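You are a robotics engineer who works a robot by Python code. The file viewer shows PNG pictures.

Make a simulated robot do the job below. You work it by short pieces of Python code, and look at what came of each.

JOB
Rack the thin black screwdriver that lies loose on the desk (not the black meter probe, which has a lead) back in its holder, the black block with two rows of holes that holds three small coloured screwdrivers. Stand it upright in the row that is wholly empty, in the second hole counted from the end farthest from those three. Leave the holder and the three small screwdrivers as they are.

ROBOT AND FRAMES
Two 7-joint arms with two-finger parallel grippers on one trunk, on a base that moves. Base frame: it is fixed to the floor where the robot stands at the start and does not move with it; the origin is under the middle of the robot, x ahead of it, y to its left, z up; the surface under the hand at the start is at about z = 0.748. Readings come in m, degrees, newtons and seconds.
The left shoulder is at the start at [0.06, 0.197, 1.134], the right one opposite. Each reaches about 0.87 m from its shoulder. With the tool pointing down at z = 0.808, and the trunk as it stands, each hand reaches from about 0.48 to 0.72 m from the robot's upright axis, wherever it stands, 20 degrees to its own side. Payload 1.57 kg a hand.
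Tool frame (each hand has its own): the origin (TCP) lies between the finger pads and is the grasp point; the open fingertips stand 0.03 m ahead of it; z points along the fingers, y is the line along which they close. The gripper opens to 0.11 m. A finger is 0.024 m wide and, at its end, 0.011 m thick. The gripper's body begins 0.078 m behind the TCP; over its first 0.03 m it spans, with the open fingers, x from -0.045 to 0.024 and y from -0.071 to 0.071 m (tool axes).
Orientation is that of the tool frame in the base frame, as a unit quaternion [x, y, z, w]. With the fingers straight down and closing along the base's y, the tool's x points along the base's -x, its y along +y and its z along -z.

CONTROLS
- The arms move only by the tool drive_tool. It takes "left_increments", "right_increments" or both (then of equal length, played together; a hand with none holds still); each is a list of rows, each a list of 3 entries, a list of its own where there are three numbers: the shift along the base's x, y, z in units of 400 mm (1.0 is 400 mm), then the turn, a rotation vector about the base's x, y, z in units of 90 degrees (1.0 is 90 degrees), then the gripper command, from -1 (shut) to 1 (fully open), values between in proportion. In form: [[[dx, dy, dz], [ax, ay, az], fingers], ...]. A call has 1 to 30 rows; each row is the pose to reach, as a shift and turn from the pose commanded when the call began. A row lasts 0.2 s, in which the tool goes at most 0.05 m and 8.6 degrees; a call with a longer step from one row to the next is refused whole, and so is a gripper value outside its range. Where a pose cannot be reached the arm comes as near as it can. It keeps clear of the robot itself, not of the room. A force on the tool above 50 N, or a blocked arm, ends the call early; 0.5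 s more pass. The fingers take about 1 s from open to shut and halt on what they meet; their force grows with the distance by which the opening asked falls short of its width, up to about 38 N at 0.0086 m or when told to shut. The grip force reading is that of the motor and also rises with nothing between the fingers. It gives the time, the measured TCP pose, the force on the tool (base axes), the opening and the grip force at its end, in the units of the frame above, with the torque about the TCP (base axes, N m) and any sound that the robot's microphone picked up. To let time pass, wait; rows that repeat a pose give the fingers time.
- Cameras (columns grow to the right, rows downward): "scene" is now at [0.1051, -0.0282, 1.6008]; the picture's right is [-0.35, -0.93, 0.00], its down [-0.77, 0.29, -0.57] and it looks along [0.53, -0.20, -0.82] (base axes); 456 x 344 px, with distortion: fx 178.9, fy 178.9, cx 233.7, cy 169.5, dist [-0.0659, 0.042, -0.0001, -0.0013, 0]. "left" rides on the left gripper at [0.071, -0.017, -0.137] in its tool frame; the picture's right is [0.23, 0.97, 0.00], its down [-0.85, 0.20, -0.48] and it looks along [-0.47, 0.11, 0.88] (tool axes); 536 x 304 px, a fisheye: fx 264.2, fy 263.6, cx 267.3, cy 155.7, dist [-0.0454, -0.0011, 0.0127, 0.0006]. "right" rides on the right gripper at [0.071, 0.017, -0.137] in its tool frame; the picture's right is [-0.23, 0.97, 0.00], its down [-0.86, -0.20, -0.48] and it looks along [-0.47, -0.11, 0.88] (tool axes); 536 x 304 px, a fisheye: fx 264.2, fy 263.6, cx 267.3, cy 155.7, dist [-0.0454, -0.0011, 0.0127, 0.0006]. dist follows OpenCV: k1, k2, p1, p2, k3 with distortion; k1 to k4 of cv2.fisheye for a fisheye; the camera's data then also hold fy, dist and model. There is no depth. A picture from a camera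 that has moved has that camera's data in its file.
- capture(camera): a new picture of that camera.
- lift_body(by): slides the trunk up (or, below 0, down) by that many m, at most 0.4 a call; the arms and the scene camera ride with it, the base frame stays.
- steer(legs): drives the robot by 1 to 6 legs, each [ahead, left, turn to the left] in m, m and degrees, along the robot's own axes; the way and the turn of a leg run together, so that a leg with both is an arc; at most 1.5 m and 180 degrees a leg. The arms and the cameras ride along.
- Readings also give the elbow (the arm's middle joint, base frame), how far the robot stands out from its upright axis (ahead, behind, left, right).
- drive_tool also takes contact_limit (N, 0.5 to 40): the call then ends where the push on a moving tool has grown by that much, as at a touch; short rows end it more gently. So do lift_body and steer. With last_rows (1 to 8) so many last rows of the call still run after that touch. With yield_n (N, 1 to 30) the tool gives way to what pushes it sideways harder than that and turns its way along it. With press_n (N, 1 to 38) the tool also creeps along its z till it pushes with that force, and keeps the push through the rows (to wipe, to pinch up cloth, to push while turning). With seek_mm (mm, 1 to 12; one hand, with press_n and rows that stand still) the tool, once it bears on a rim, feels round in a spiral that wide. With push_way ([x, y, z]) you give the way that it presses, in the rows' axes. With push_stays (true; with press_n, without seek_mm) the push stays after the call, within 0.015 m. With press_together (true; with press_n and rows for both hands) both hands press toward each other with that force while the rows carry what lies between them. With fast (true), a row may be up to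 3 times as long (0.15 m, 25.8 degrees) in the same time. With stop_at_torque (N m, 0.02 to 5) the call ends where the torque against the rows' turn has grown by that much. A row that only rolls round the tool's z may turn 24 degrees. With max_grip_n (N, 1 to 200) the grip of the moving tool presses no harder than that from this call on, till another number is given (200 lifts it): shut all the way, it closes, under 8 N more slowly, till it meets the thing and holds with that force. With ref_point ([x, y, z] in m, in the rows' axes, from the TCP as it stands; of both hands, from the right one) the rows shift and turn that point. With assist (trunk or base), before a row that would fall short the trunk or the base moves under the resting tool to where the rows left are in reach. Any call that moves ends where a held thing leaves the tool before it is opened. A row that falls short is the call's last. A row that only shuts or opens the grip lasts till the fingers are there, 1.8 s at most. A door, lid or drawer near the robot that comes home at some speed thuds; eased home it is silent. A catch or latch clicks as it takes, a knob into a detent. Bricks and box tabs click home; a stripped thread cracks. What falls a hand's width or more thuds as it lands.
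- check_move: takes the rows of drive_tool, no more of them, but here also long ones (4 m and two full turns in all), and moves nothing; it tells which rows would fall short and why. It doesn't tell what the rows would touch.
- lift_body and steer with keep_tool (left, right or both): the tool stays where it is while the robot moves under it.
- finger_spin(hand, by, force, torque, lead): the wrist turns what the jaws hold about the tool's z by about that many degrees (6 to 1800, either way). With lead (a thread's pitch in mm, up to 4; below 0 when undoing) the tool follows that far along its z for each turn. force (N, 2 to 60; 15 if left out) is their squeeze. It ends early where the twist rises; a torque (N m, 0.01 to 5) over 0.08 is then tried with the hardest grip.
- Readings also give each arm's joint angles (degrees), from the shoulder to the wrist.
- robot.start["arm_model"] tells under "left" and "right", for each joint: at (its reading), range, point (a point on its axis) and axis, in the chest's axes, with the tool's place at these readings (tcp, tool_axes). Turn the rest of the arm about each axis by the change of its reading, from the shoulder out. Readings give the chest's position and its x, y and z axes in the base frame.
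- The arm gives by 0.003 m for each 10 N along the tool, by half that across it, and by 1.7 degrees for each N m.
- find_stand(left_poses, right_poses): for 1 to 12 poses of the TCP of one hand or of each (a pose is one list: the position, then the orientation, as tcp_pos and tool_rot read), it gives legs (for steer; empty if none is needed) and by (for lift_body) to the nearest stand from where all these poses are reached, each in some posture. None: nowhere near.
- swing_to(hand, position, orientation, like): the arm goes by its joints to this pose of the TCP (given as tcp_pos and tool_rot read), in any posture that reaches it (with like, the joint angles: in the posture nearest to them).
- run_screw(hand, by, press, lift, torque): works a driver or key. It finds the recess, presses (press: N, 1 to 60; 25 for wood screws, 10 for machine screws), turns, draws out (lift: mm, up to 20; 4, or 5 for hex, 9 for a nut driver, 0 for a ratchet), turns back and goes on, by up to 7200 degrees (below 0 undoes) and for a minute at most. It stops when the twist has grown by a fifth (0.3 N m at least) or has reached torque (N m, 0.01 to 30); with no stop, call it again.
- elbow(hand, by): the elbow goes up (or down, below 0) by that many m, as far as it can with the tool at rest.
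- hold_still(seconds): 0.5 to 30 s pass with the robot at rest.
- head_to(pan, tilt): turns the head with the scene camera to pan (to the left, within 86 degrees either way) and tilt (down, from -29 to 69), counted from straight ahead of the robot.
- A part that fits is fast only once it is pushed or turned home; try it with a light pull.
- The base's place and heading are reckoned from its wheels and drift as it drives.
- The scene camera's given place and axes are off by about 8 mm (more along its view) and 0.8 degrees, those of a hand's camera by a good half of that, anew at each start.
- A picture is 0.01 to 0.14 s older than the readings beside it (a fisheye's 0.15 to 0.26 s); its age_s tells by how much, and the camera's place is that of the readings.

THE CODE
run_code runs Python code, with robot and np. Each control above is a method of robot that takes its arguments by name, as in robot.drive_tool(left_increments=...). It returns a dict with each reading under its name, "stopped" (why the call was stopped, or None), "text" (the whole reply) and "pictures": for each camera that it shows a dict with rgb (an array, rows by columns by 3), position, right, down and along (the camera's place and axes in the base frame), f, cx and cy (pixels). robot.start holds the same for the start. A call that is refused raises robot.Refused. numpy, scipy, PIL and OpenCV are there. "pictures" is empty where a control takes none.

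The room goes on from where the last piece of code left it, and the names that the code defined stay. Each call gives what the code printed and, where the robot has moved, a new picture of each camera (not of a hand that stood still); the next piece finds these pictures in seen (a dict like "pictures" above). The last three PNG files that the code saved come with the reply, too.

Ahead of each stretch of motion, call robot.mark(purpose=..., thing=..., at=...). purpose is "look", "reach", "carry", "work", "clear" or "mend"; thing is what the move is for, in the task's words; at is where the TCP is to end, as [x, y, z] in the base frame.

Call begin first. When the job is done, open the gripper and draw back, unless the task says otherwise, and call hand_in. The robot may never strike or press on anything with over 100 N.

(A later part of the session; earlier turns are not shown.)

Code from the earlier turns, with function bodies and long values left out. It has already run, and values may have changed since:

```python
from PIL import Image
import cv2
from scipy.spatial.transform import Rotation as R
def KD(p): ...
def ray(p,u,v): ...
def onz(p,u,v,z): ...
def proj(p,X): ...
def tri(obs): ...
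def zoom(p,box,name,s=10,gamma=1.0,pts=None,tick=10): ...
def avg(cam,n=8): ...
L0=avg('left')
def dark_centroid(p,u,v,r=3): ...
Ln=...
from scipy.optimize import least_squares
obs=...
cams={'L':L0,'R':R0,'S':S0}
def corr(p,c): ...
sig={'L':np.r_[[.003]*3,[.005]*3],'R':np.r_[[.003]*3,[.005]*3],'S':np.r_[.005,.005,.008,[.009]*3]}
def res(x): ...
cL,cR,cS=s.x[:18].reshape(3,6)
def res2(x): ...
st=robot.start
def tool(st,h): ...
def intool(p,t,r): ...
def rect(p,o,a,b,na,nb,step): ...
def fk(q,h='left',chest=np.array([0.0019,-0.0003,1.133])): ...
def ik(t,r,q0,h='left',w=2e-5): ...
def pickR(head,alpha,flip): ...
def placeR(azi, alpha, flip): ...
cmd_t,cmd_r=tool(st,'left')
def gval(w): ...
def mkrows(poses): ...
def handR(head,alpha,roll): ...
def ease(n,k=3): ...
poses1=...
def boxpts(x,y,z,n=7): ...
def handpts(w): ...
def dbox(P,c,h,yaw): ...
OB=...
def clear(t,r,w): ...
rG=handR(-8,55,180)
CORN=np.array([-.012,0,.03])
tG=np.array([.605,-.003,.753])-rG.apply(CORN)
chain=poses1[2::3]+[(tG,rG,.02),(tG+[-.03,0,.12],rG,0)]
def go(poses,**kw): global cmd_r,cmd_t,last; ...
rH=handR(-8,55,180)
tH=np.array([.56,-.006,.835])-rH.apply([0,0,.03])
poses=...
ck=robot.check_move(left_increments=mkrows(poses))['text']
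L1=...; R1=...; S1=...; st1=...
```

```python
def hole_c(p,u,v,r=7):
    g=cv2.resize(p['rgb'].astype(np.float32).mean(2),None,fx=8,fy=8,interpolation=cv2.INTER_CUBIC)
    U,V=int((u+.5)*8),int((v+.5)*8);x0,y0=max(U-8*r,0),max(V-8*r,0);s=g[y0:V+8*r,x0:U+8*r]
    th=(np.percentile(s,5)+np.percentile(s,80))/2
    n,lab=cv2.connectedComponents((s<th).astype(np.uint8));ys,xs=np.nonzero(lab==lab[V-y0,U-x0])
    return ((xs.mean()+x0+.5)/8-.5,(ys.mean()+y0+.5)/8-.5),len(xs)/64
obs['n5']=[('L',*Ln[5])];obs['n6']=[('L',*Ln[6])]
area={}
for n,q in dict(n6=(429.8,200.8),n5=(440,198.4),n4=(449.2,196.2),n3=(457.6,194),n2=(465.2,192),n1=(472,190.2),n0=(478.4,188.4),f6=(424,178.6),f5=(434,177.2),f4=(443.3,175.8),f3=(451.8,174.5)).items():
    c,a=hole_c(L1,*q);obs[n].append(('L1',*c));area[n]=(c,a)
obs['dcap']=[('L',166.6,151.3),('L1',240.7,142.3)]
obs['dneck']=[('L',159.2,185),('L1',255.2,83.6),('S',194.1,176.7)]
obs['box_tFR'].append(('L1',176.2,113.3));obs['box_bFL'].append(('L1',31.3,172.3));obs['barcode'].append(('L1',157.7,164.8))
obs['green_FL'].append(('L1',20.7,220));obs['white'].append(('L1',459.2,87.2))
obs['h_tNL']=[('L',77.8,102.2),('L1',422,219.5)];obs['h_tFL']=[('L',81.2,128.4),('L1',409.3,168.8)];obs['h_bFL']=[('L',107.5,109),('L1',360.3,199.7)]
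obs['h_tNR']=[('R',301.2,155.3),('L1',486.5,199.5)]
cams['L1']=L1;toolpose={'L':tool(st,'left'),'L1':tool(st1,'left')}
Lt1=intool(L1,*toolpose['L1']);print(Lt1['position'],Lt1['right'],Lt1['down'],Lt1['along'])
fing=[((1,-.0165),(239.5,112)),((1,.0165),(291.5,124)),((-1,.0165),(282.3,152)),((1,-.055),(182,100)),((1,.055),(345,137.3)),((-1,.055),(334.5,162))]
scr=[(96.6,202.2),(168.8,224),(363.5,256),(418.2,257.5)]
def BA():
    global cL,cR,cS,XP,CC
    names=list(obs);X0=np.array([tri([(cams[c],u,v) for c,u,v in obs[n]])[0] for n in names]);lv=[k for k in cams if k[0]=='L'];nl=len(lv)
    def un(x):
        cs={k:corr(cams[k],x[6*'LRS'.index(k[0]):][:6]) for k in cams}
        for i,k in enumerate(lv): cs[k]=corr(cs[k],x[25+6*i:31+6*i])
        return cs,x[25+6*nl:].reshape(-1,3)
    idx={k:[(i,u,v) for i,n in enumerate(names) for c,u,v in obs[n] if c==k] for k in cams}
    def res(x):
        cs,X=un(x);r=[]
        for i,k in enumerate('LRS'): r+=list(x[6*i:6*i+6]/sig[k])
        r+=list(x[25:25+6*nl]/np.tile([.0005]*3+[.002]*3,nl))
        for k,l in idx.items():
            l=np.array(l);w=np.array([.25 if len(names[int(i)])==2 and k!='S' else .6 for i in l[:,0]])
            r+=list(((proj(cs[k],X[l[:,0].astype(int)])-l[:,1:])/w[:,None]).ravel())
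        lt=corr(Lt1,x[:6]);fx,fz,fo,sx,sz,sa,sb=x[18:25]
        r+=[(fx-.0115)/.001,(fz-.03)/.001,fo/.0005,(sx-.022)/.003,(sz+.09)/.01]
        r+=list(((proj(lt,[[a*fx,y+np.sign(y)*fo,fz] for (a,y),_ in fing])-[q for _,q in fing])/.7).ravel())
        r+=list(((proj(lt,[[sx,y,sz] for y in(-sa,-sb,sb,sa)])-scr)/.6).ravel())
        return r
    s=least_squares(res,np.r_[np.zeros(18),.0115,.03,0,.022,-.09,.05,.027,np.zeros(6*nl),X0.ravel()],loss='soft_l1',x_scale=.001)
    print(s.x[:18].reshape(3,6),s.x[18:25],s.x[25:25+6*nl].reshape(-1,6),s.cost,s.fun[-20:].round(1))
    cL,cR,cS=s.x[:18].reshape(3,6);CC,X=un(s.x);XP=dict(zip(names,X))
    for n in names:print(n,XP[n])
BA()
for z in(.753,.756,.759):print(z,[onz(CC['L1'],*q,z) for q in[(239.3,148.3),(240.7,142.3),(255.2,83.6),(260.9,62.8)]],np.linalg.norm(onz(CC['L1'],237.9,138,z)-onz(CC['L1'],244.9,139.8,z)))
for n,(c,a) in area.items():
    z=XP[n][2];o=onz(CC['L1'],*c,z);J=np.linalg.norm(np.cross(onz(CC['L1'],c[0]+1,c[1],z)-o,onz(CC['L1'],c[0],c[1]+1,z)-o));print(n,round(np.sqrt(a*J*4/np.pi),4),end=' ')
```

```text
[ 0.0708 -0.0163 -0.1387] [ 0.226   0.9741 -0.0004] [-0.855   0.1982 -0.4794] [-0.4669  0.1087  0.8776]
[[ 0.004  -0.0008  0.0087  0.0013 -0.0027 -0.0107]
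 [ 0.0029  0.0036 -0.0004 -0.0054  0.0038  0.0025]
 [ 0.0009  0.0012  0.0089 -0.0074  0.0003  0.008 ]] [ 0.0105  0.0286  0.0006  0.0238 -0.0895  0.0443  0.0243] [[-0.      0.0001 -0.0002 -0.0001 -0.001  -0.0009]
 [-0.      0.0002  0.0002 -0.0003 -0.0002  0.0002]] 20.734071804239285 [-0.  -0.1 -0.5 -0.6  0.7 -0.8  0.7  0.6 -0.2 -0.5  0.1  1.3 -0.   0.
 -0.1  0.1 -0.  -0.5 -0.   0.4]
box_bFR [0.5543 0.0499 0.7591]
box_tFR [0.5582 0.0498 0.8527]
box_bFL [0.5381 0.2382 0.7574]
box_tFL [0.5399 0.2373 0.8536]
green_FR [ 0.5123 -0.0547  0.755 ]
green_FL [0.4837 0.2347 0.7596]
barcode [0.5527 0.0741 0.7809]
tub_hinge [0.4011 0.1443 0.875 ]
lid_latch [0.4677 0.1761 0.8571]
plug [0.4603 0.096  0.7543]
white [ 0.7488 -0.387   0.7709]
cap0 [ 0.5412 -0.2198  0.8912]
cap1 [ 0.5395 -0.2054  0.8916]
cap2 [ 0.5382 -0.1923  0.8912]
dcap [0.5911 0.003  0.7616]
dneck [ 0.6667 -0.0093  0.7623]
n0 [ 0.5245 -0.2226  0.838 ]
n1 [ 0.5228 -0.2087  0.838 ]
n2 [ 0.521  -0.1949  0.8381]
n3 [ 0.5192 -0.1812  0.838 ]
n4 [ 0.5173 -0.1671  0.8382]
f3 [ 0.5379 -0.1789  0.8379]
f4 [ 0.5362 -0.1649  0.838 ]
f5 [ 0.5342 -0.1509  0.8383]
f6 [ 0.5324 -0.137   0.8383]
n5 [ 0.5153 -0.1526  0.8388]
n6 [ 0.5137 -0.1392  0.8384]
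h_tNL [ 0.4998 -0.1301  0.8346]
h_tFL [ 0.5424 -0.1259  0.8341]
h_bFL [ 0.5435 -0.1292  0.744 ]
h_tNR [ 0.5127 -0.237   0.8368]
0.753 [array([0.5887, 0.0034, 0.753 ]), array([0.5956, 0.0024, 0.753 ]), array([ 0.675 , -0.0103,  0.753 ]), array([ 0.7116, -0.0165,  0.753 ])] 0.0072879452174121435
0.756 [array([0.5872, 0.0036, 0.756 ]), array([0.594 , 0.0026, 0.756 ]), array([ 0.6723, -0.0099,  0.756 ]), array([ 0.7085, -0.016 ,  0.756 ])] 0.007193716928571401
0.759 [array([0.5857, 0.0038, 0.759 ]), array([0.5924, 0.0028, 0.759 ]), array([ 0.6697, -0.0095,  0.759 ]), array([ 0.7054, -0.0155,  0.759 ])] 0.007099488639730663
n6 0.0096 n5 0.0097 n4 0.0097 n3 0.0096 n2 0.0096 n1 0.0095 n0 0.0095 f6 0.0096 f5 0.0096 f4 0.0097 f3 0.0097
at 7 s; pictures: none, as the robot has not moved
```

```python
im=rect(CC['L1'],[.72,.07,.758],[0,-1,0],[-1,0,0],700,900,.0002);im[::50,::3]=[255,255,0];im[::3,::50]=[255,255,0];Image.fromarray(im).save('a.png')
print([onz(CC['L1'],*q,.758) for q in[(243,160),(250,149),(258,141),(268,135.5),(280,133.5)]])
OB['box']=([.605,.149,.802],[.057,.095,.051],5)
dcap=onz(CC['L1'],239.3,148.3,.759);dtip=onz(CC['L1'],260.9,62.8,.759);dd=(dtip-dcap)/np.linalg.norm(dtip-dcap);print(np.degrees(np.arctan2(dd[1],dd[0])))
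for al in(55,58,60):
  for hd in(-9,-6):
    for d in(.02,.024,.028):
        r=handR(hd,al,180);c=dcap+dd*d;c[2]=.755;print(al,hd,d,c,clear(c-r.apply(CORN),r,.02))
zoom(S1,(130,160,270,270),'c.png',9,0.7)
zoom(R1,(380,15,536,215),'b.png',6,0.6)
```

```text
[array([ 0.5741, -0.0003,  0.758 ]), array([ 0.5864, -0.0066,  0.758 ]), array([ 0.596 , -0.0143,  0.758 ]), array([ 0.6033, -0.0244,  0.758 ]), array([ 0.6071, -0.0369,  0.758 ])]
-9.197365276720289
55 -9 0.02 [0.6054 0.0006 0.755 ] {'box': 0.008, 'tub': 0.025, 'lid': 0.028, 'holder': 0.086, 'three': 0.146, 'tin': 0.053}
55 -9 0.024 [0.6094 0.     0.755 ] {'box': 0.004, 'tub': 0.027, 'lid': 0.029, 'holder': 0.085, 'three': 0.145, 'tin': 0.054}
55 -9 0.028 [ 0.6133 -0.0006  0.755 ] {'box': -0.0, 'tub': 0.029, 'lid': 0.029, 'holder': 0.084, 'three': 0.144, 'tin': 0.055}
55 -6 0.02 [0.6054 0.0006 0.755 ] {'box': 0.011, 'tub': 0.033, 'lid': 0.037, 'holder': 0.082, 'three': 0.142, 'tin': 0.046}
55 -6 0.024 [0.6094 0.     0.755 ] {'box': 0.007, 'tub': 0.035, 'lid': 0.038, 'holder': 0.081, 'three': 0.141, 'tin': 0.047}
55 -6 0.028 [ 0.6133 -0.0006  0.755 ] {'box': 0.003, 'tub': 0.037, 'lid': 0.038, 'holder': 0.08, 'three': 0.14, 'tin': 0.048}
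58 -9 0.02 [0.6054 0.0006 0.755 ] {'box': 0.012, 'tub': 0.015, 'lid': 0.026, 'holder': 0.087, 'three': 0.147, 'tin': 0.053}
58 -9 0.024 [0.6094 0.     0.755 ] {'box': 0.008, 'tub': 0.016, 'lid': 0.025, 'holder': 0.086, 'three': 0.146, 'tin': 0.053}
58 -9 0.028 [ 0.6133 -0.0006  0.755 ] {'box': 0.004, 'tub': 0.018, 'lid': 0.025, 'holder': 0.085, 'three': 0.145, 'tin': 0.054}
58 -6 0.02 [0.6054 0.0006 0.755 ] {'box': 0.016, 'tub': 0.022, 'lid': 0.035, 'holder': 0.082, 'three': 0.143, 'tin': 0.045}
58 -6 0.024 [0.6094 0.     0.755 ] {'box': 0.012, 'tub': 0.024, 'lid': 0.036, 'holder': 0.081, 'three': 0.142, 'tin': 0.046}
58 -6 0.028 [ 0.6133 -0.0006  0.755 ] {'box': 0.008, 'tub': 0.026, 'lid': 0.036, 'holder': 0.08, 'three': 0.141, 'tin': 0.047}
60 -9 0.02 [0.6054 0.0006 0.755 ] {'box': 0.015, 'tub': 0.007, 'lid': 0.024, 'holder': 0.088, 'three': 0.148, 'tin': 0.052}
60 -9 0.024 [0.6094 0.     0.755 ] {'box': 0.011, 'tub': 0.009, 'lid': 0.024, 'holder': 0.086, 'three': 0.147, 'tin': 0.053}
60 -9 0.028 [ 0.6133 -0.0006  0.755 ] {'box': 0.007, 'tub': 0.011, 'lid': 0.025, 'holder': 0.085, 'three': 0.146, 'tin': 0.054}
60 -6 0.02 [0.6054 0.0006 0.755 ] {'box': 0.019, 'tub': 0.017, 'lid': 0.033, 'holder': 0.083, 'three': 0.143, 'tin': 0.045}
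60 -6 0.024 [0.6094 0.     0.755 ] {'box': 0.015, 'tub': 0.019, 'lid': 0.034, 'holder': 0.082, 'three': 0.142, 'tin': 0.046}
60 -6 0.028 [ 0.6133 -0.0006  0.755 ] {'box': 0.011, 'tub': 0.019, 'lid': 0.034, 'holder': 0.081, 'three': 0.141, 'tin': 0.047}
at 7 s; pictures: a.png, c.png, b.png
```

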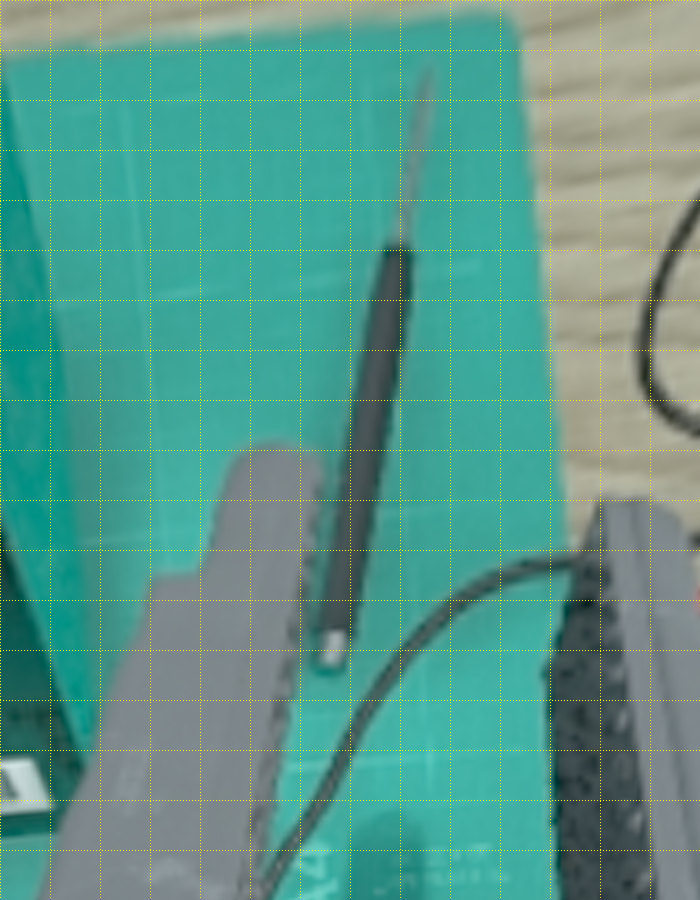

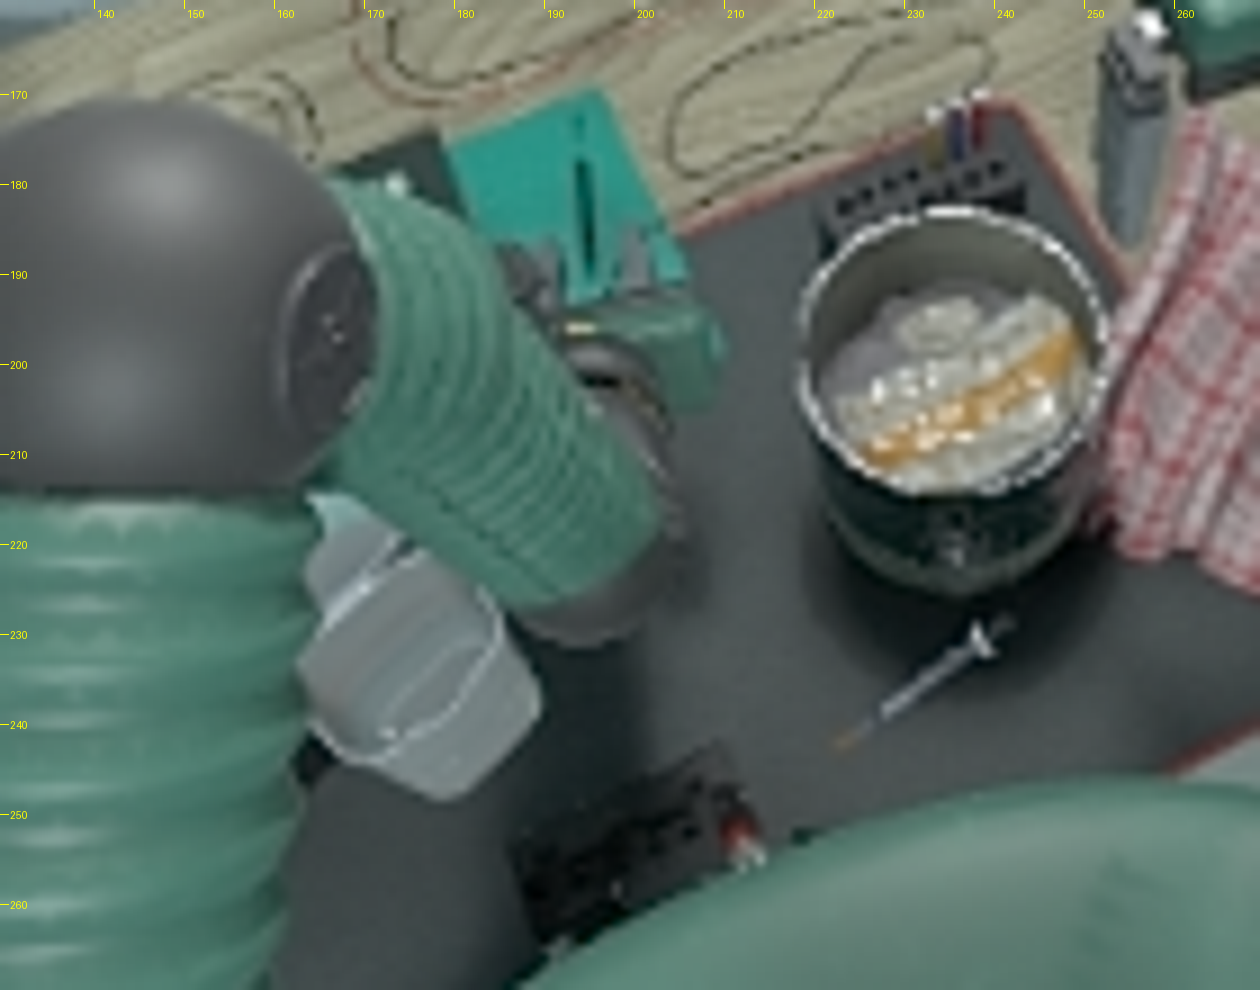

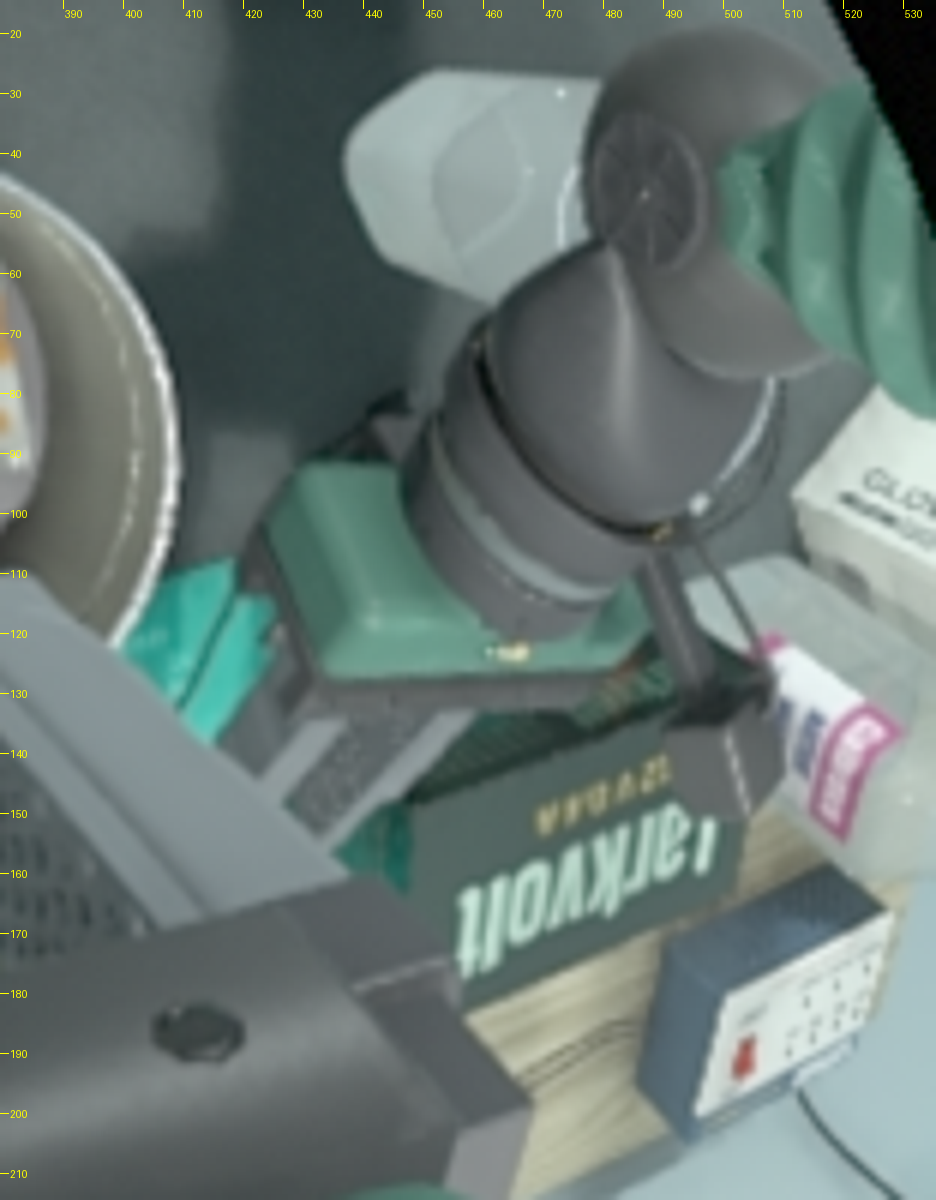

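```python
from scipy.spatial.transform import Slerp
def line(t1,r1,w0,w1,n,k=2):
    sl=Slerp([0,1],R.concatenate([cmd_r,r1]))
    return [(cmd_t+(t1-cmd_t)*s,sl(min(s,1)),w0+(w1-w0)*s) for s in ease(n,k)]
rG=handR(-7,56,180);cG=dcap+dd*.024;cG[2]=.755
t2=cG+[-.003,0,.016]-rG.apply(CORN)
poses=line(t2,rG,.034,.02,6)
for p in poses:print(clear(*p))
robot.mark(purpose='reach',thing='thin black screwdriver',at=(cG-rG.apply(CORN)).tolist())
go(poses);st2=last
L2=avg('left');R2=avg('right')
zoom(L2,(0,0,536,304),'a.png',3,.7,tick=20)
zoom(L2,(200,10,340,190),'b.png',7,.7)
```

```text
{'box': 0.024, 'tub': 0.03, 'lid': 0.028, 'holder': 0.097, 'three': 0.149, 'tin': 0.036}
{'box': 0.022, 'tub': 0.03, 'lid': 0.025, 'holder': 0.096, 'three': 0.146, 'tin': 0.038}
{'box': 0.021, 'tub': 0.034, 'lid': 0.028, 'holder': 0.092, 'three': 0.144, 'tin': 0.04}
{'box': 0.021, 'tub': 0.038, 'lid': 0.032, 'holder': 0.089, 'three': 0.143, 'tin': 0.042}
{'box': 0.019, 'tub': 0.039, 'lid': 0.036, 'holder': 0.086, 'three': 0.143, 'tin': 0.046}
{'box': 0.013, 'tub': 0.038, 'lid': 0.038, 'holder': 0.085, 'three': 0.143, 'tin': 0.048}
max step 0.0152 0.28
time_s: 8.9
left_tcp_pos: [0.5871, 0.0021, 0.7987]
left_tool_rot: [0.882, -0.055, 0.467, 0.028]
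left_force: [-0.6, -0.6, -0.3]
left_torque: [0.01, -0.04, -0.01]
left_gripper_width: 0.0218
left_grip_force: 0.0
left_joint angles: [-24.5, 63.7, 3.3, 109.5, -157.5, 50.6, -6.5]
left_elbow: [0.3287, 0.0725, 1.2398]
right_tcp_pos: [0.3631, -0.2669, 1.0802]
right_tool_rot: [0.0, 1.0, 0.001, -0.001]
right_force: [-1.0, -0.3, -0.4]
right_torque: [-0.01, 0.0, -0.03]
right_gripper_width: 0.1101
right_grip_force: 0.1
right_joint angles: [7.8, -2.5, -4.8, 122.0, -0.2, 60.5, -12.5]
right_elbow: [0.0791, -0.2065, 1.4492]
left joints allow a turn about the tool's z of: [10.0, -230.0]
trunk travel left (down, up): [-0.629, 0.361]
robot x, y, heading: [-0.0008, -0.0001, -0.2]
stands out: [0.62, 0.311, 0.302, 0.337]
chest position: [0.0015, -0.0011, 1.1331]
chest axes: [[1.0, 0.0, -0.002], [0.0, 1.0, 0.001], [0.002, -0.001, 1.0]]
head pan, tilt: [-20.8, 55.4]
err [-0.0013 -0.0001  0.001 ] [ 0.1378  0.1911 -0.0763]
at 9 s; pictures: scene, left, a.png, b.png
```

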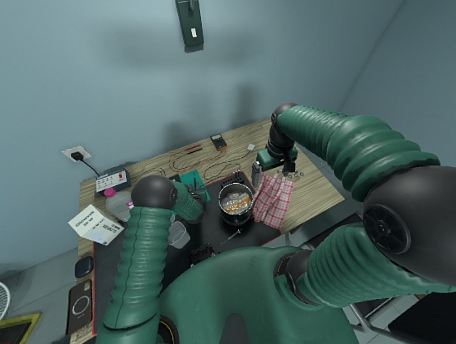

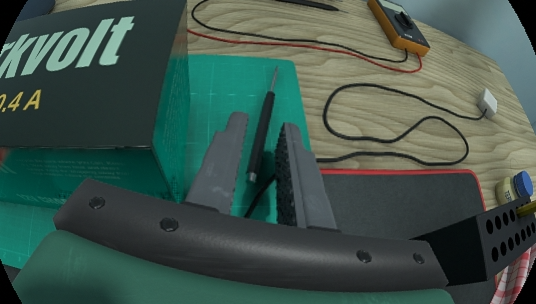

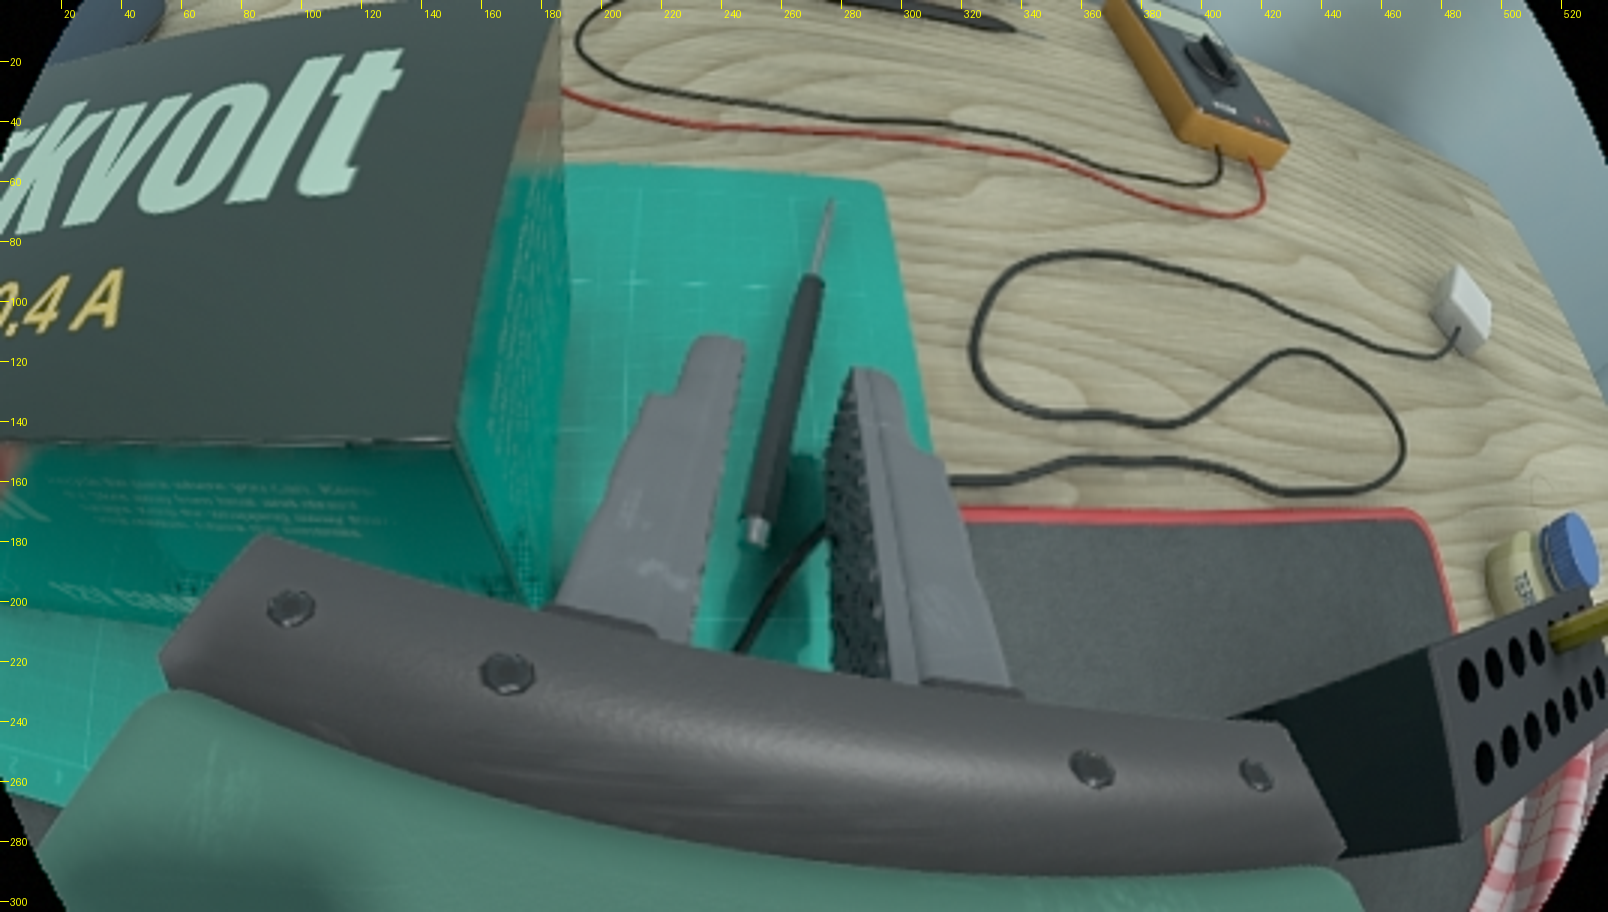

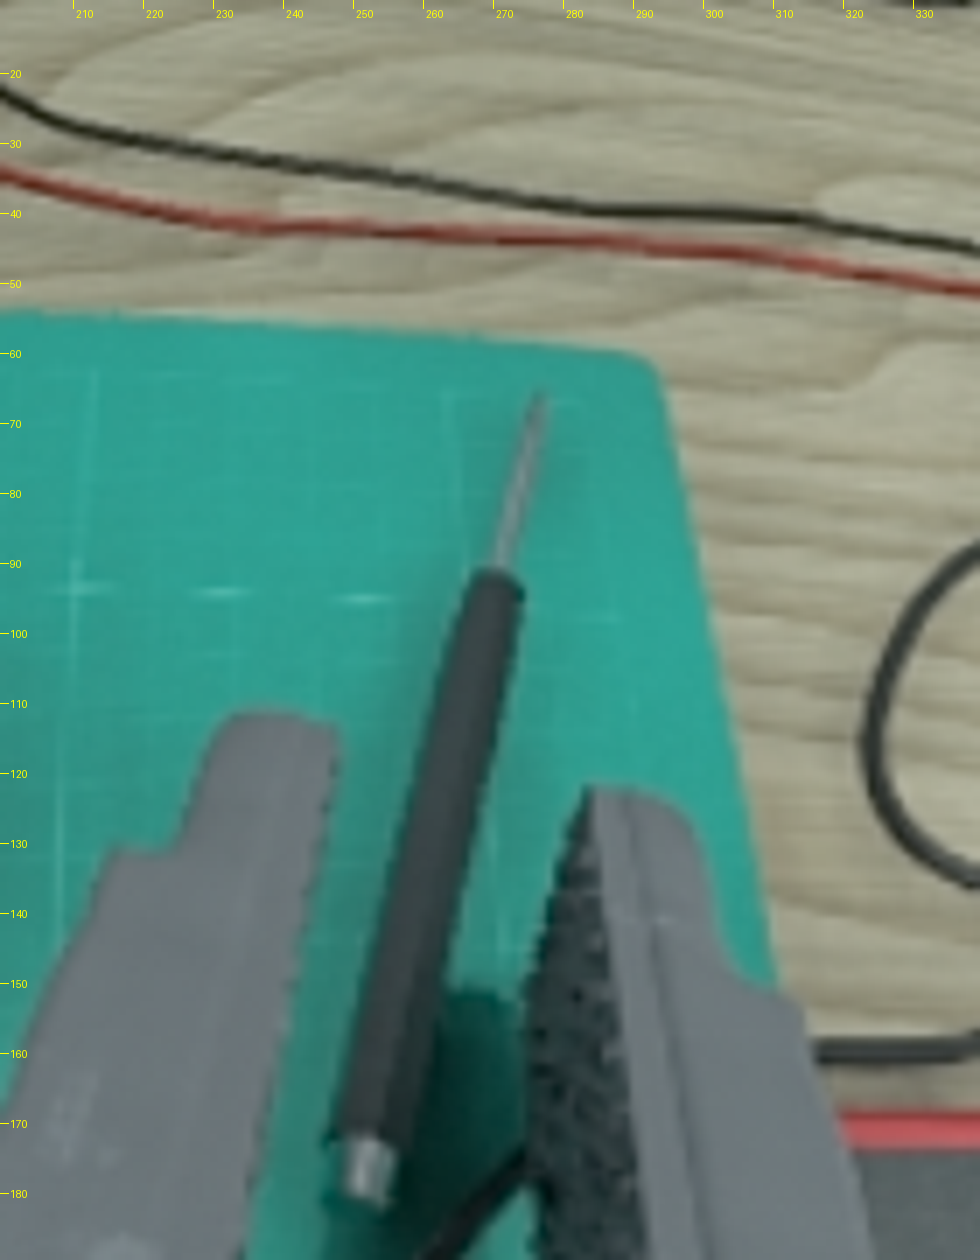

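```python
cams['L2']=L2
for n,q in dict(n6=(494.3,253.7),n5=(503,248.3),n4=(510.3,243.3),n3=(517,238.7),f6=(489.3,226),f5=(497.7,222),f4=(505.3,218.3),f3=(511.7,215)).items():
    c,a=hole_c(L2,*q,r=9);print(n,c,a);obs[n].append(('L2',*c))
obs['dcap'].append(('L2',252.6,173.5));obs['dneck'].append(('L2',271,92));obs['dtip']=[('L1',260.9,62.8),('L2',277,65.5)]
obs['box_tFR'].append(('L2',151,147));obs['white'].append(('L2',488.6,101))
BA()
t,r=tool(st2,'left');print('corner',t+r.apply(CORN))
for z in(.753,.756,.759):print(z,[onz(CC['L2'],*q,z) for q in[(251,181),(252.6,173.5),(271,92),(277,65.5)]])
print('box corner in tool',r.inv().apply(XP['box_tFR']-t))
```

```text
n6 (np.float64(494.5022227245328), np.float64(253.92122513562387)) 77.765625
n5 (np.float64(502.92346636665087), np.float64(248.36493368072004)) 65.96875
n4 (np.float64(510.39440496098103), np.float64(243.41572603121517)) 56.0625
n3 (np.float64(516.9753234903783), np.float64(238.76940942269408)) 47.09375
f6 (np.float64(489.12555022008803), np.float64(226.3297819127651)) 78.09375
f5 (np.float64(497.59090909090907), np.float64(222.21435950413223)) 64.28125
f4 (np.float64(505.096469355305), np.float64(218.5145453888407)) 54.046875
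f3 (np.float64(511.80366870254204), np.float64(215.2219585671839)) 47.328125
[[ 0.0039 -0.0009  0.009   0.0014 -0.0017 -0.0109]
 [-0.0001  0.0041 -0.0006 -0.0056  0.0019  0.0023]
 [ 0.0014  0.0012  0.0042 -0.0063  0.0023  0.008 ]] [ 0.0105  0.0286  0.0006  0.0235 -0.0891  0.0445  0.0244] [[ 0.      0.0001 -0.0001 -0.0003 -0.0008 -0.0006]
 [ 0.0003 -0.0001  0.0027  0.     -0.0002  0.0005]
 [-0.0003  0.0003 -0.0005 -0.0003  0.0003 -0.0005]] 26.879106619777207 [-0.  -0.1 -0.5 -0.6  0.6 -0.8  0.5  0.5 -0.2 -0.5  0.1  1.3 -0.1  0.1
 -0.   0.1  0.  -0.5 -0.1  0.4]
box_bFR [0.5571 0.0492 0.7536]
box_tFR [0.5609 0.0493 0.8486]
box_bFL [0.5406 0.2402 0.752 ]
box_tFL [0.543  0.2394 0.8486]
green_FR [ 0.5144 -0.0566  0.7497]
green_FL [0.4855 0.2366 0.7543]
barcode [0.5553 0.074  0.776 ]
tub_hinge [0.4019 0.1448 0.8711]
lid_latch [0.4694 0.1771 0.8526]
plug [0.4618 0.0959 0.7488]
white [ 0.7556 -0.3956  0.7634]
cap0 [ 0.5435 -0.2233  0.8879]
cap1 [ 0.5417 -0.2087  0.8882]
cap2 [ 0.5404 -0.1954  0.8879]
dcap [0.5935 0.0019 0.7575]
dneck [ 0.6706 -0.0106  0.7577]
n0 [ 0.5266 -0.2261  0.8341]
n1 [ 0.5249 -0.2121  0.8341]
n2 [ 0.5231 -0.1982  0.8341]
n3 [ 0.5212 -0.1843  0.834 ]
n4 [ 0.5194 -0.1701  0.8342]
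f3 [ 0.5401 -0.1819  0.834 ]
f4 [ 0.5384 -0.1678  0.8341]
f5 [ 0.5365 -0.1537  0.8341]
f6 [ 0.5347 -0.1397  0.8342]
n5 [ 0.5176 -0.1562  0.8341]
n6 [ 0.5158 -0.1422  0.8341]
h_tNL [ 0.5017 -0.1327  0.8304]
h_tFL [ 0.5449 -0.1288  0.8296]
h_bFL [ 0.5461 -0.132   0.7384]
h_tNR [ 0.5147 -0.2408  0.8328]
dtip [ 0.7043 -0.016   0.7593]
corner [ 0.605  -0.0001  0.7719]
0.753 [array([0.5894, 0.0022, 0.753 ]), array([0.5954, 0.0013, 0.753 ]), array([ 0.675 , -0.0117,  0.753 ]), array([ 0.7112, -0.0175,  0.753 ])]
0.756 [array([0.5882, 0.0026, 0.756 ]), array([0.5941, 0.0017, 0.756 ]), array([ 0.6724, -0.0111,  0.756 ]), array([ 0.708 , -0.0168,  0.756 ])]
0.759 [array([0.5871, 0.0029, 0.759 ]), array([0.5928, 0.002 , 0.759 ]), array([ 0.6697, -0.0105,  0.759 ]), array([ 0.7047, -0.0161,  0.759 ])]
box corner in tool [ 0.0233 -0.0437 -0.0543]
at 9 s; pictures: none, as the robot has not moved
```

```python
poses=[]
for x,z in[(.608,.767),(.6095,.763),(.6105,.7595),(.6105,.757)]+[(.6105,z) for z in np.arange(.7555,.7465,-.001)]:
    poses.append((np.array([x,-.0008,z])-rG.apply(CORN),rG,.02))
go(poses,contact_limit=2.5);st3=last
t,r=tool(st3,'left');print('corner',t+r.apply(CORN))
L3=avg('left')
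zoom(L3,(120,20,340,230),'b.png',5,.7)
```

```text
max step 0.0044 0.0
time_s: 12.0
left_tcp_pos: [0.5911, 0.0011, 0.7794]
left_tool_rot: [0.882, -0.056, 0.468, 0.029]
left_force: [0.5, 0.0, 2.6]
left_torque: [0.01, -0.04, 0.01]
left_gripper_width: 0.0218
left_grip_force: 0.1
left_joint angles: [-24.3, 67.7, 3.2, 105.8, -158.1, 50.9, -6.3]
left_elbow: [0.3342, 0.072, 1.2202]
right_tcp_pos: [0.3628, -0.2669, 1.0803]
right_tool_rot: [0.0, 1.0, 0.001, -0.001]
right_force: [-0.3, -0.3, 0.6]
right_torque: [0.03, 0.0, 0.02]
right_gripper_width: 0.1101
right_grip_force: 0.0
right_joint angles: [7.8, -2.4, -4.8, 121.9, -0.2, 60.5, -12.5]
right_elbow: [0.0791, -0.2065, 1.4492]
left joints allow a turn about the tool's z of: [0.0, -220.0]
trunk travel left (down, up): [-0.629, 0.361]
robot x, y, heading: [-0.0008, -0.0001, -0.2]
stands out: [0.625, 0.311, 0.302, 0.337]
chest position: [0.0012, -0.0011, 1.1331]
chest axes: [[1.0, 0.0, -0.0017], [0.0, 1.0, 0.001], [0.0017, -0.001, 1.0]]
head pan, tilt: [-20.8, 55.4]
stopped in row 13 (left hand): the force on the tool changed by as much as was asked; the commanded pose now lies on the row's line, as far along as the tool got
err [0. 0. 0.] [0. 0. 0.]
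corner [ 0.6091 -0.0011  0.7526]
at 12 s; pictures: scene, left, b.png
```

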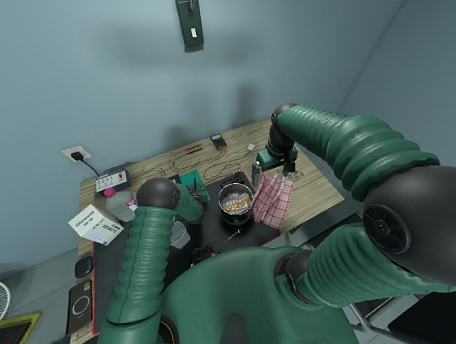

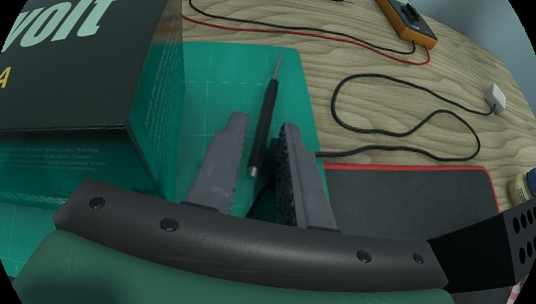

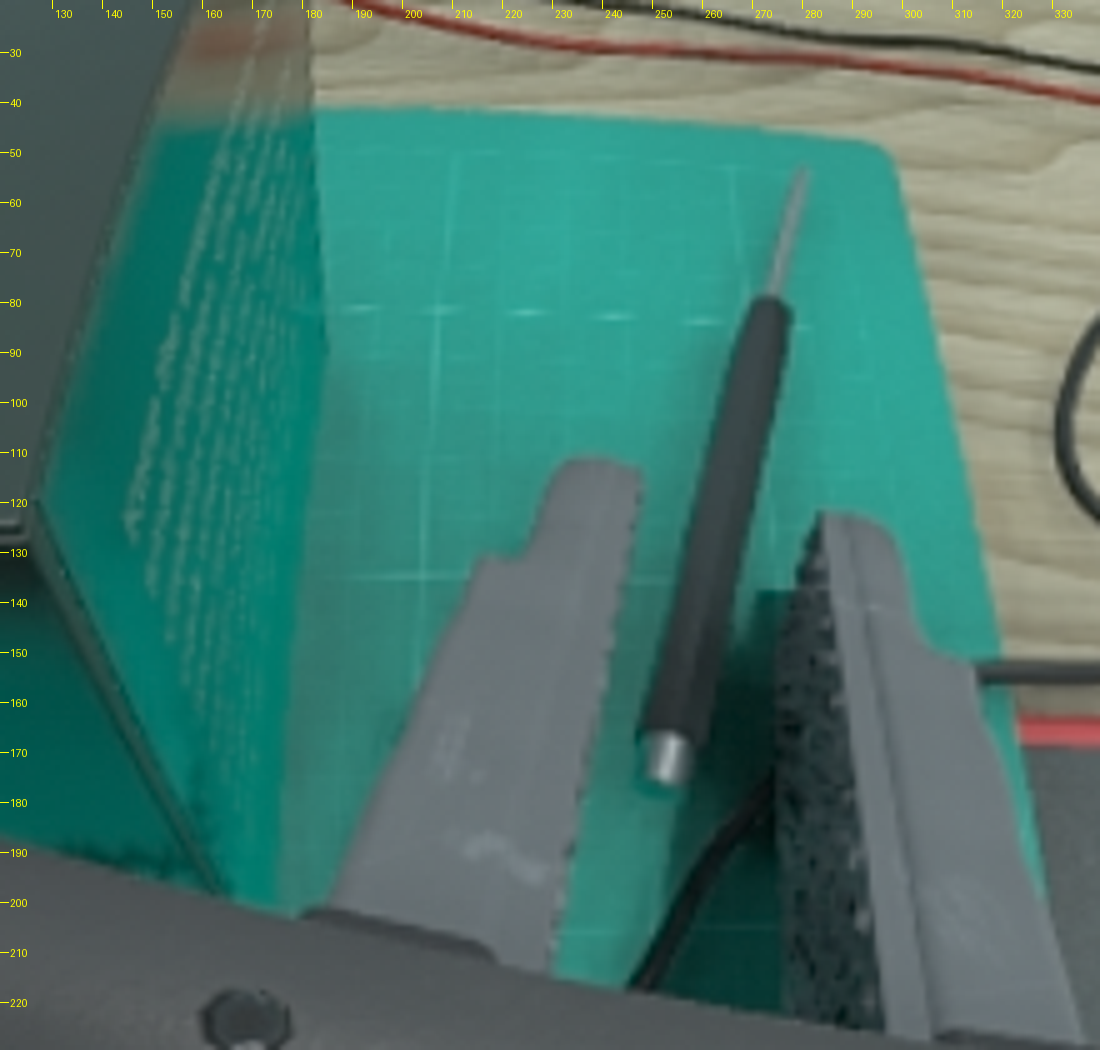

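```python
L3c=corr(L3,cL);print(proj(L3c,[XP['dcap'],XP['dneck'],XP['dtip']]))
go([(cmd_t.copy(),cmd_r,0)],max_grip_n=25);st4=last
L4=avg('left')
zoom(L4,(120,20,340,230),'b.png',5,.7)
```

```text
[[256.0224 166.7704]
 [275.4257  79.0243]
 [281.6439  51.7406]]
max step 0 0
time_s: 12.7
left_tcp_pos: [0.5911, 0.0015, 0.7794]
left_tool_rot: [0.882, -0.056, 0.468, 0.029]
left_force: [-0.3, -0.6, 2.0]
left_mean force: [0.01, -0.19, 1.98]
left_torque: [-0.03, -0.02, 0.0]
left_gripper_width: 0.0084
left_grip_force: 14.5
left_joint angles: [-24.3, 67.7, 3.1, 105.9, -158.1, 51.0, -6.3]
left_elbow: [0.3342, 0.072, 1.2202]
right_tcp_pos: [0.3629, -0.2669, 1.0803]
right_tool_rot: [0.0, 1.0, 0.001, -0.001]
right_force: [0.4, -0.4, -1.2]
right_mean force: [0.04, 0.0, 0.07]
right_torque: [0.01, -0.01, -0.02]
right_gripper_width: 0.1101
right_grip_force: 0.0
right_joint angles: [7.8, -2.4, -4.8, 121.9, -0.2, 60.5, -12.5]
right_elbow: [0.0803, -0.2042, 1.4456]
left joints allow a turn about the tool's z of: [0.0, -220.0]
trunk travel left (down, up): [-0.629, 0.361]
robot x, y, heading: [-0.0008, -0.0001, -0.2]
stands out: [0.624, 0.311, 0.302, 0.337]
chest position: [0.0012, -0.0011, 1.1332]
chest axes: [[1.0, 0.0, -0.0017], [0.0, 1.0, 0.001], [0.0017, -0.001, 1.0]]
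head pan, tilt: [-20.8, 55.4]
err [0.     0.0004 0.    ] [0. 0. 0.]
at 13 s; pictures: scene, left, b.png
```

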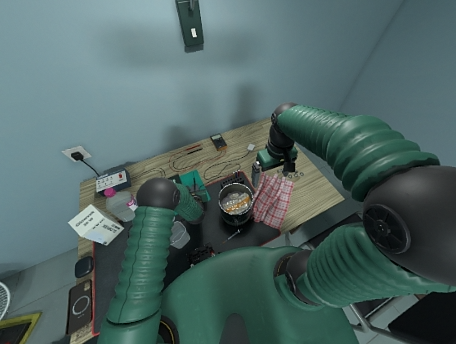

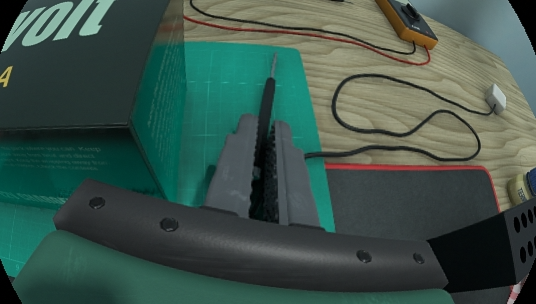

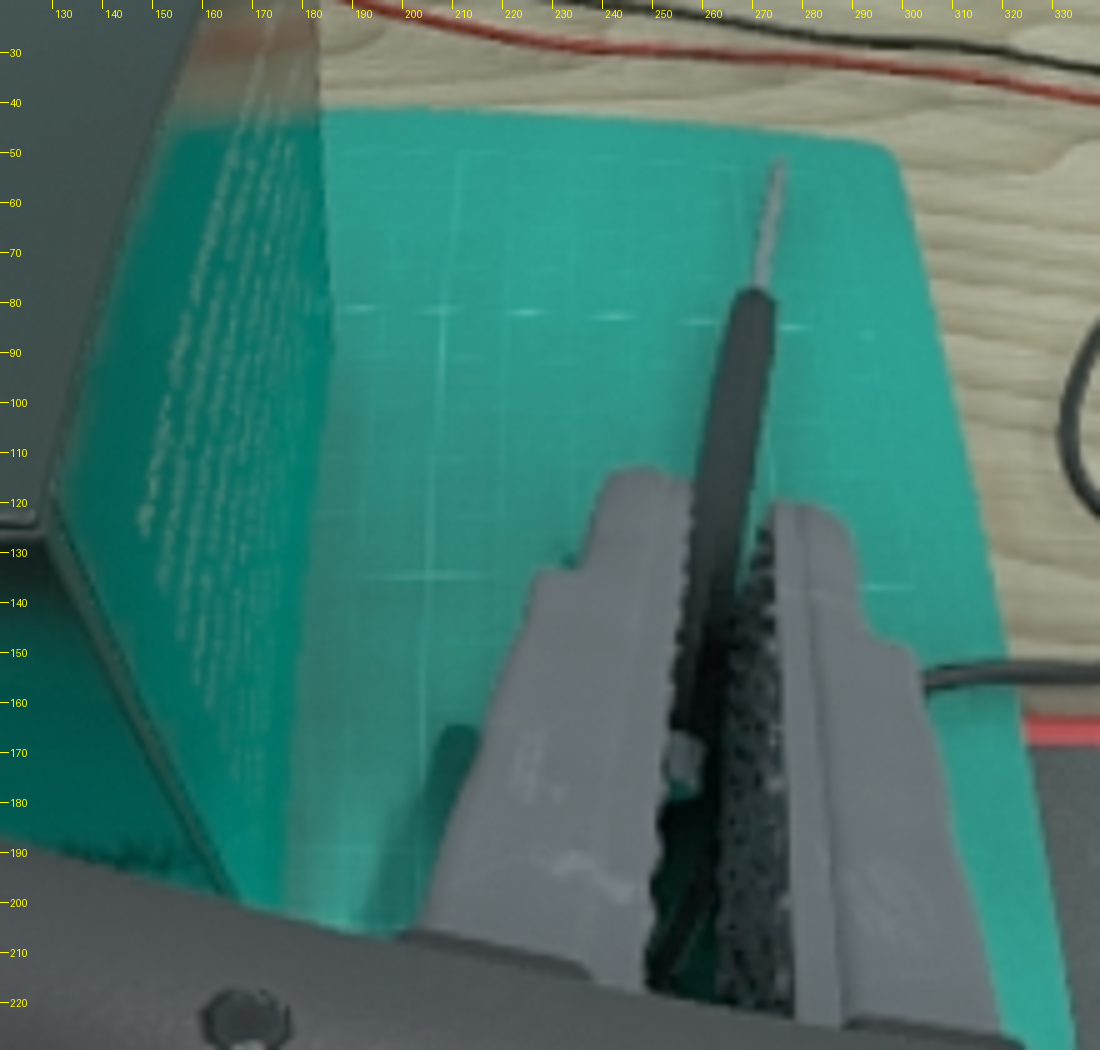

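```python
t5=cmd_t+[-.02,-.012,.09]
poses=line(t5,cmd_r,0,0,6,3)
for p in poses:print(clear(p[0],p[1],.008))
robot.mark(purpose='carry',thing='thin black screwdriver',at=t5.tolist())
go(poses);st5=last
L5=avg('left');R5=avg('right');S5=avg('scene')
zoom(L5,(120,20,340,230),'b.png',5,.7)
```

```text
{'box': 0.009, 'tub': 0.033, 'lid': 0.037, 'holder': 0.081, 'three': 0.141, 'tin': 0.047}
{'box': 0.018, 'tub': 0.042, 'lid': 0.04, 'holder': 0.082, 'three': 0.139, 'tin': 0.044}
{'box': 0.033, 'tub': 0.047, 'lid': 0.04, 'holder': 0.084, 'three': 0.136, 'tin': 0.039}
{'box': 0.039, 'tub': 0.049, 'lid': 0.043, 'holder': 0.087, 'three': 0.135, 'tin': 0.035}
{'box': 0.04, 'tub': 0.055, 'lid': 0.049, 'holder': 0.093, 'three': 0.136, 'tin': 0.032}
{'box': 0.042, 'tub': 0.059, 'lid': 0.054, 'holder': 0.097, 'three': 0.137, 'tin': 0.031}
max step 0.0232 0
time_s: 14.4
left_tcp_pos: [0.5714, -0.0105, 0.8695]
left_tool_rot: [0.882, -0.057, 0.467, 0.028]
left_force: [-0.9, 0.0, -0.6]
left_torque: [0.02, -0.04, -0.01]
left_gripper_width: 0.0081
left_grip_force: 28.8
left_joint angles: [-27.0, 51.0, 3.9, 117.6, -151.9, 46.9, -9.9]
left_elbow: [0.2937, 0.0734, 1.3018]
right_tcp_pos: [0.363, -0.2669, 1.0802]
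right_tool_rot: [0.0, 1.0, 0.001, -0.001]
right_force: [1.1, -0.2, 0.0]
right_torque: [-0.01, 0.04, 0.0]
right_gripper_width: 0.1101
right_grip_force: 0.1
right_joint angles: [7.8, -2.4, -4.8, 121.9, -0.2, 60.5, -12.5]
right_elbow: [0.0803, -0.2042, 1.4456]
left joints allow a turn about the tool's z of: [0.0, -260.0]
trunk travel left (down, up): [-0.629, 0.361]
robot x, y, heading: [-0.0008, -0.0001, -0.2]
stands out: [0.604, 0.311, 0.302, 0.337]
chest position: [0.0013, -0.0012, 1.1331]
chest axes: [[1.0, 0.0, -0.0019], [0.0, 1.0, 0.001], [0.0019, -0.001, 1.0]]
head pan, tilt: [-20.8, 55.4]
err [0.0003 0.0004 0.0001] [ 0.161   0.0913 -0.0507]
at 14 s; pictures: scene, left, b.png
```

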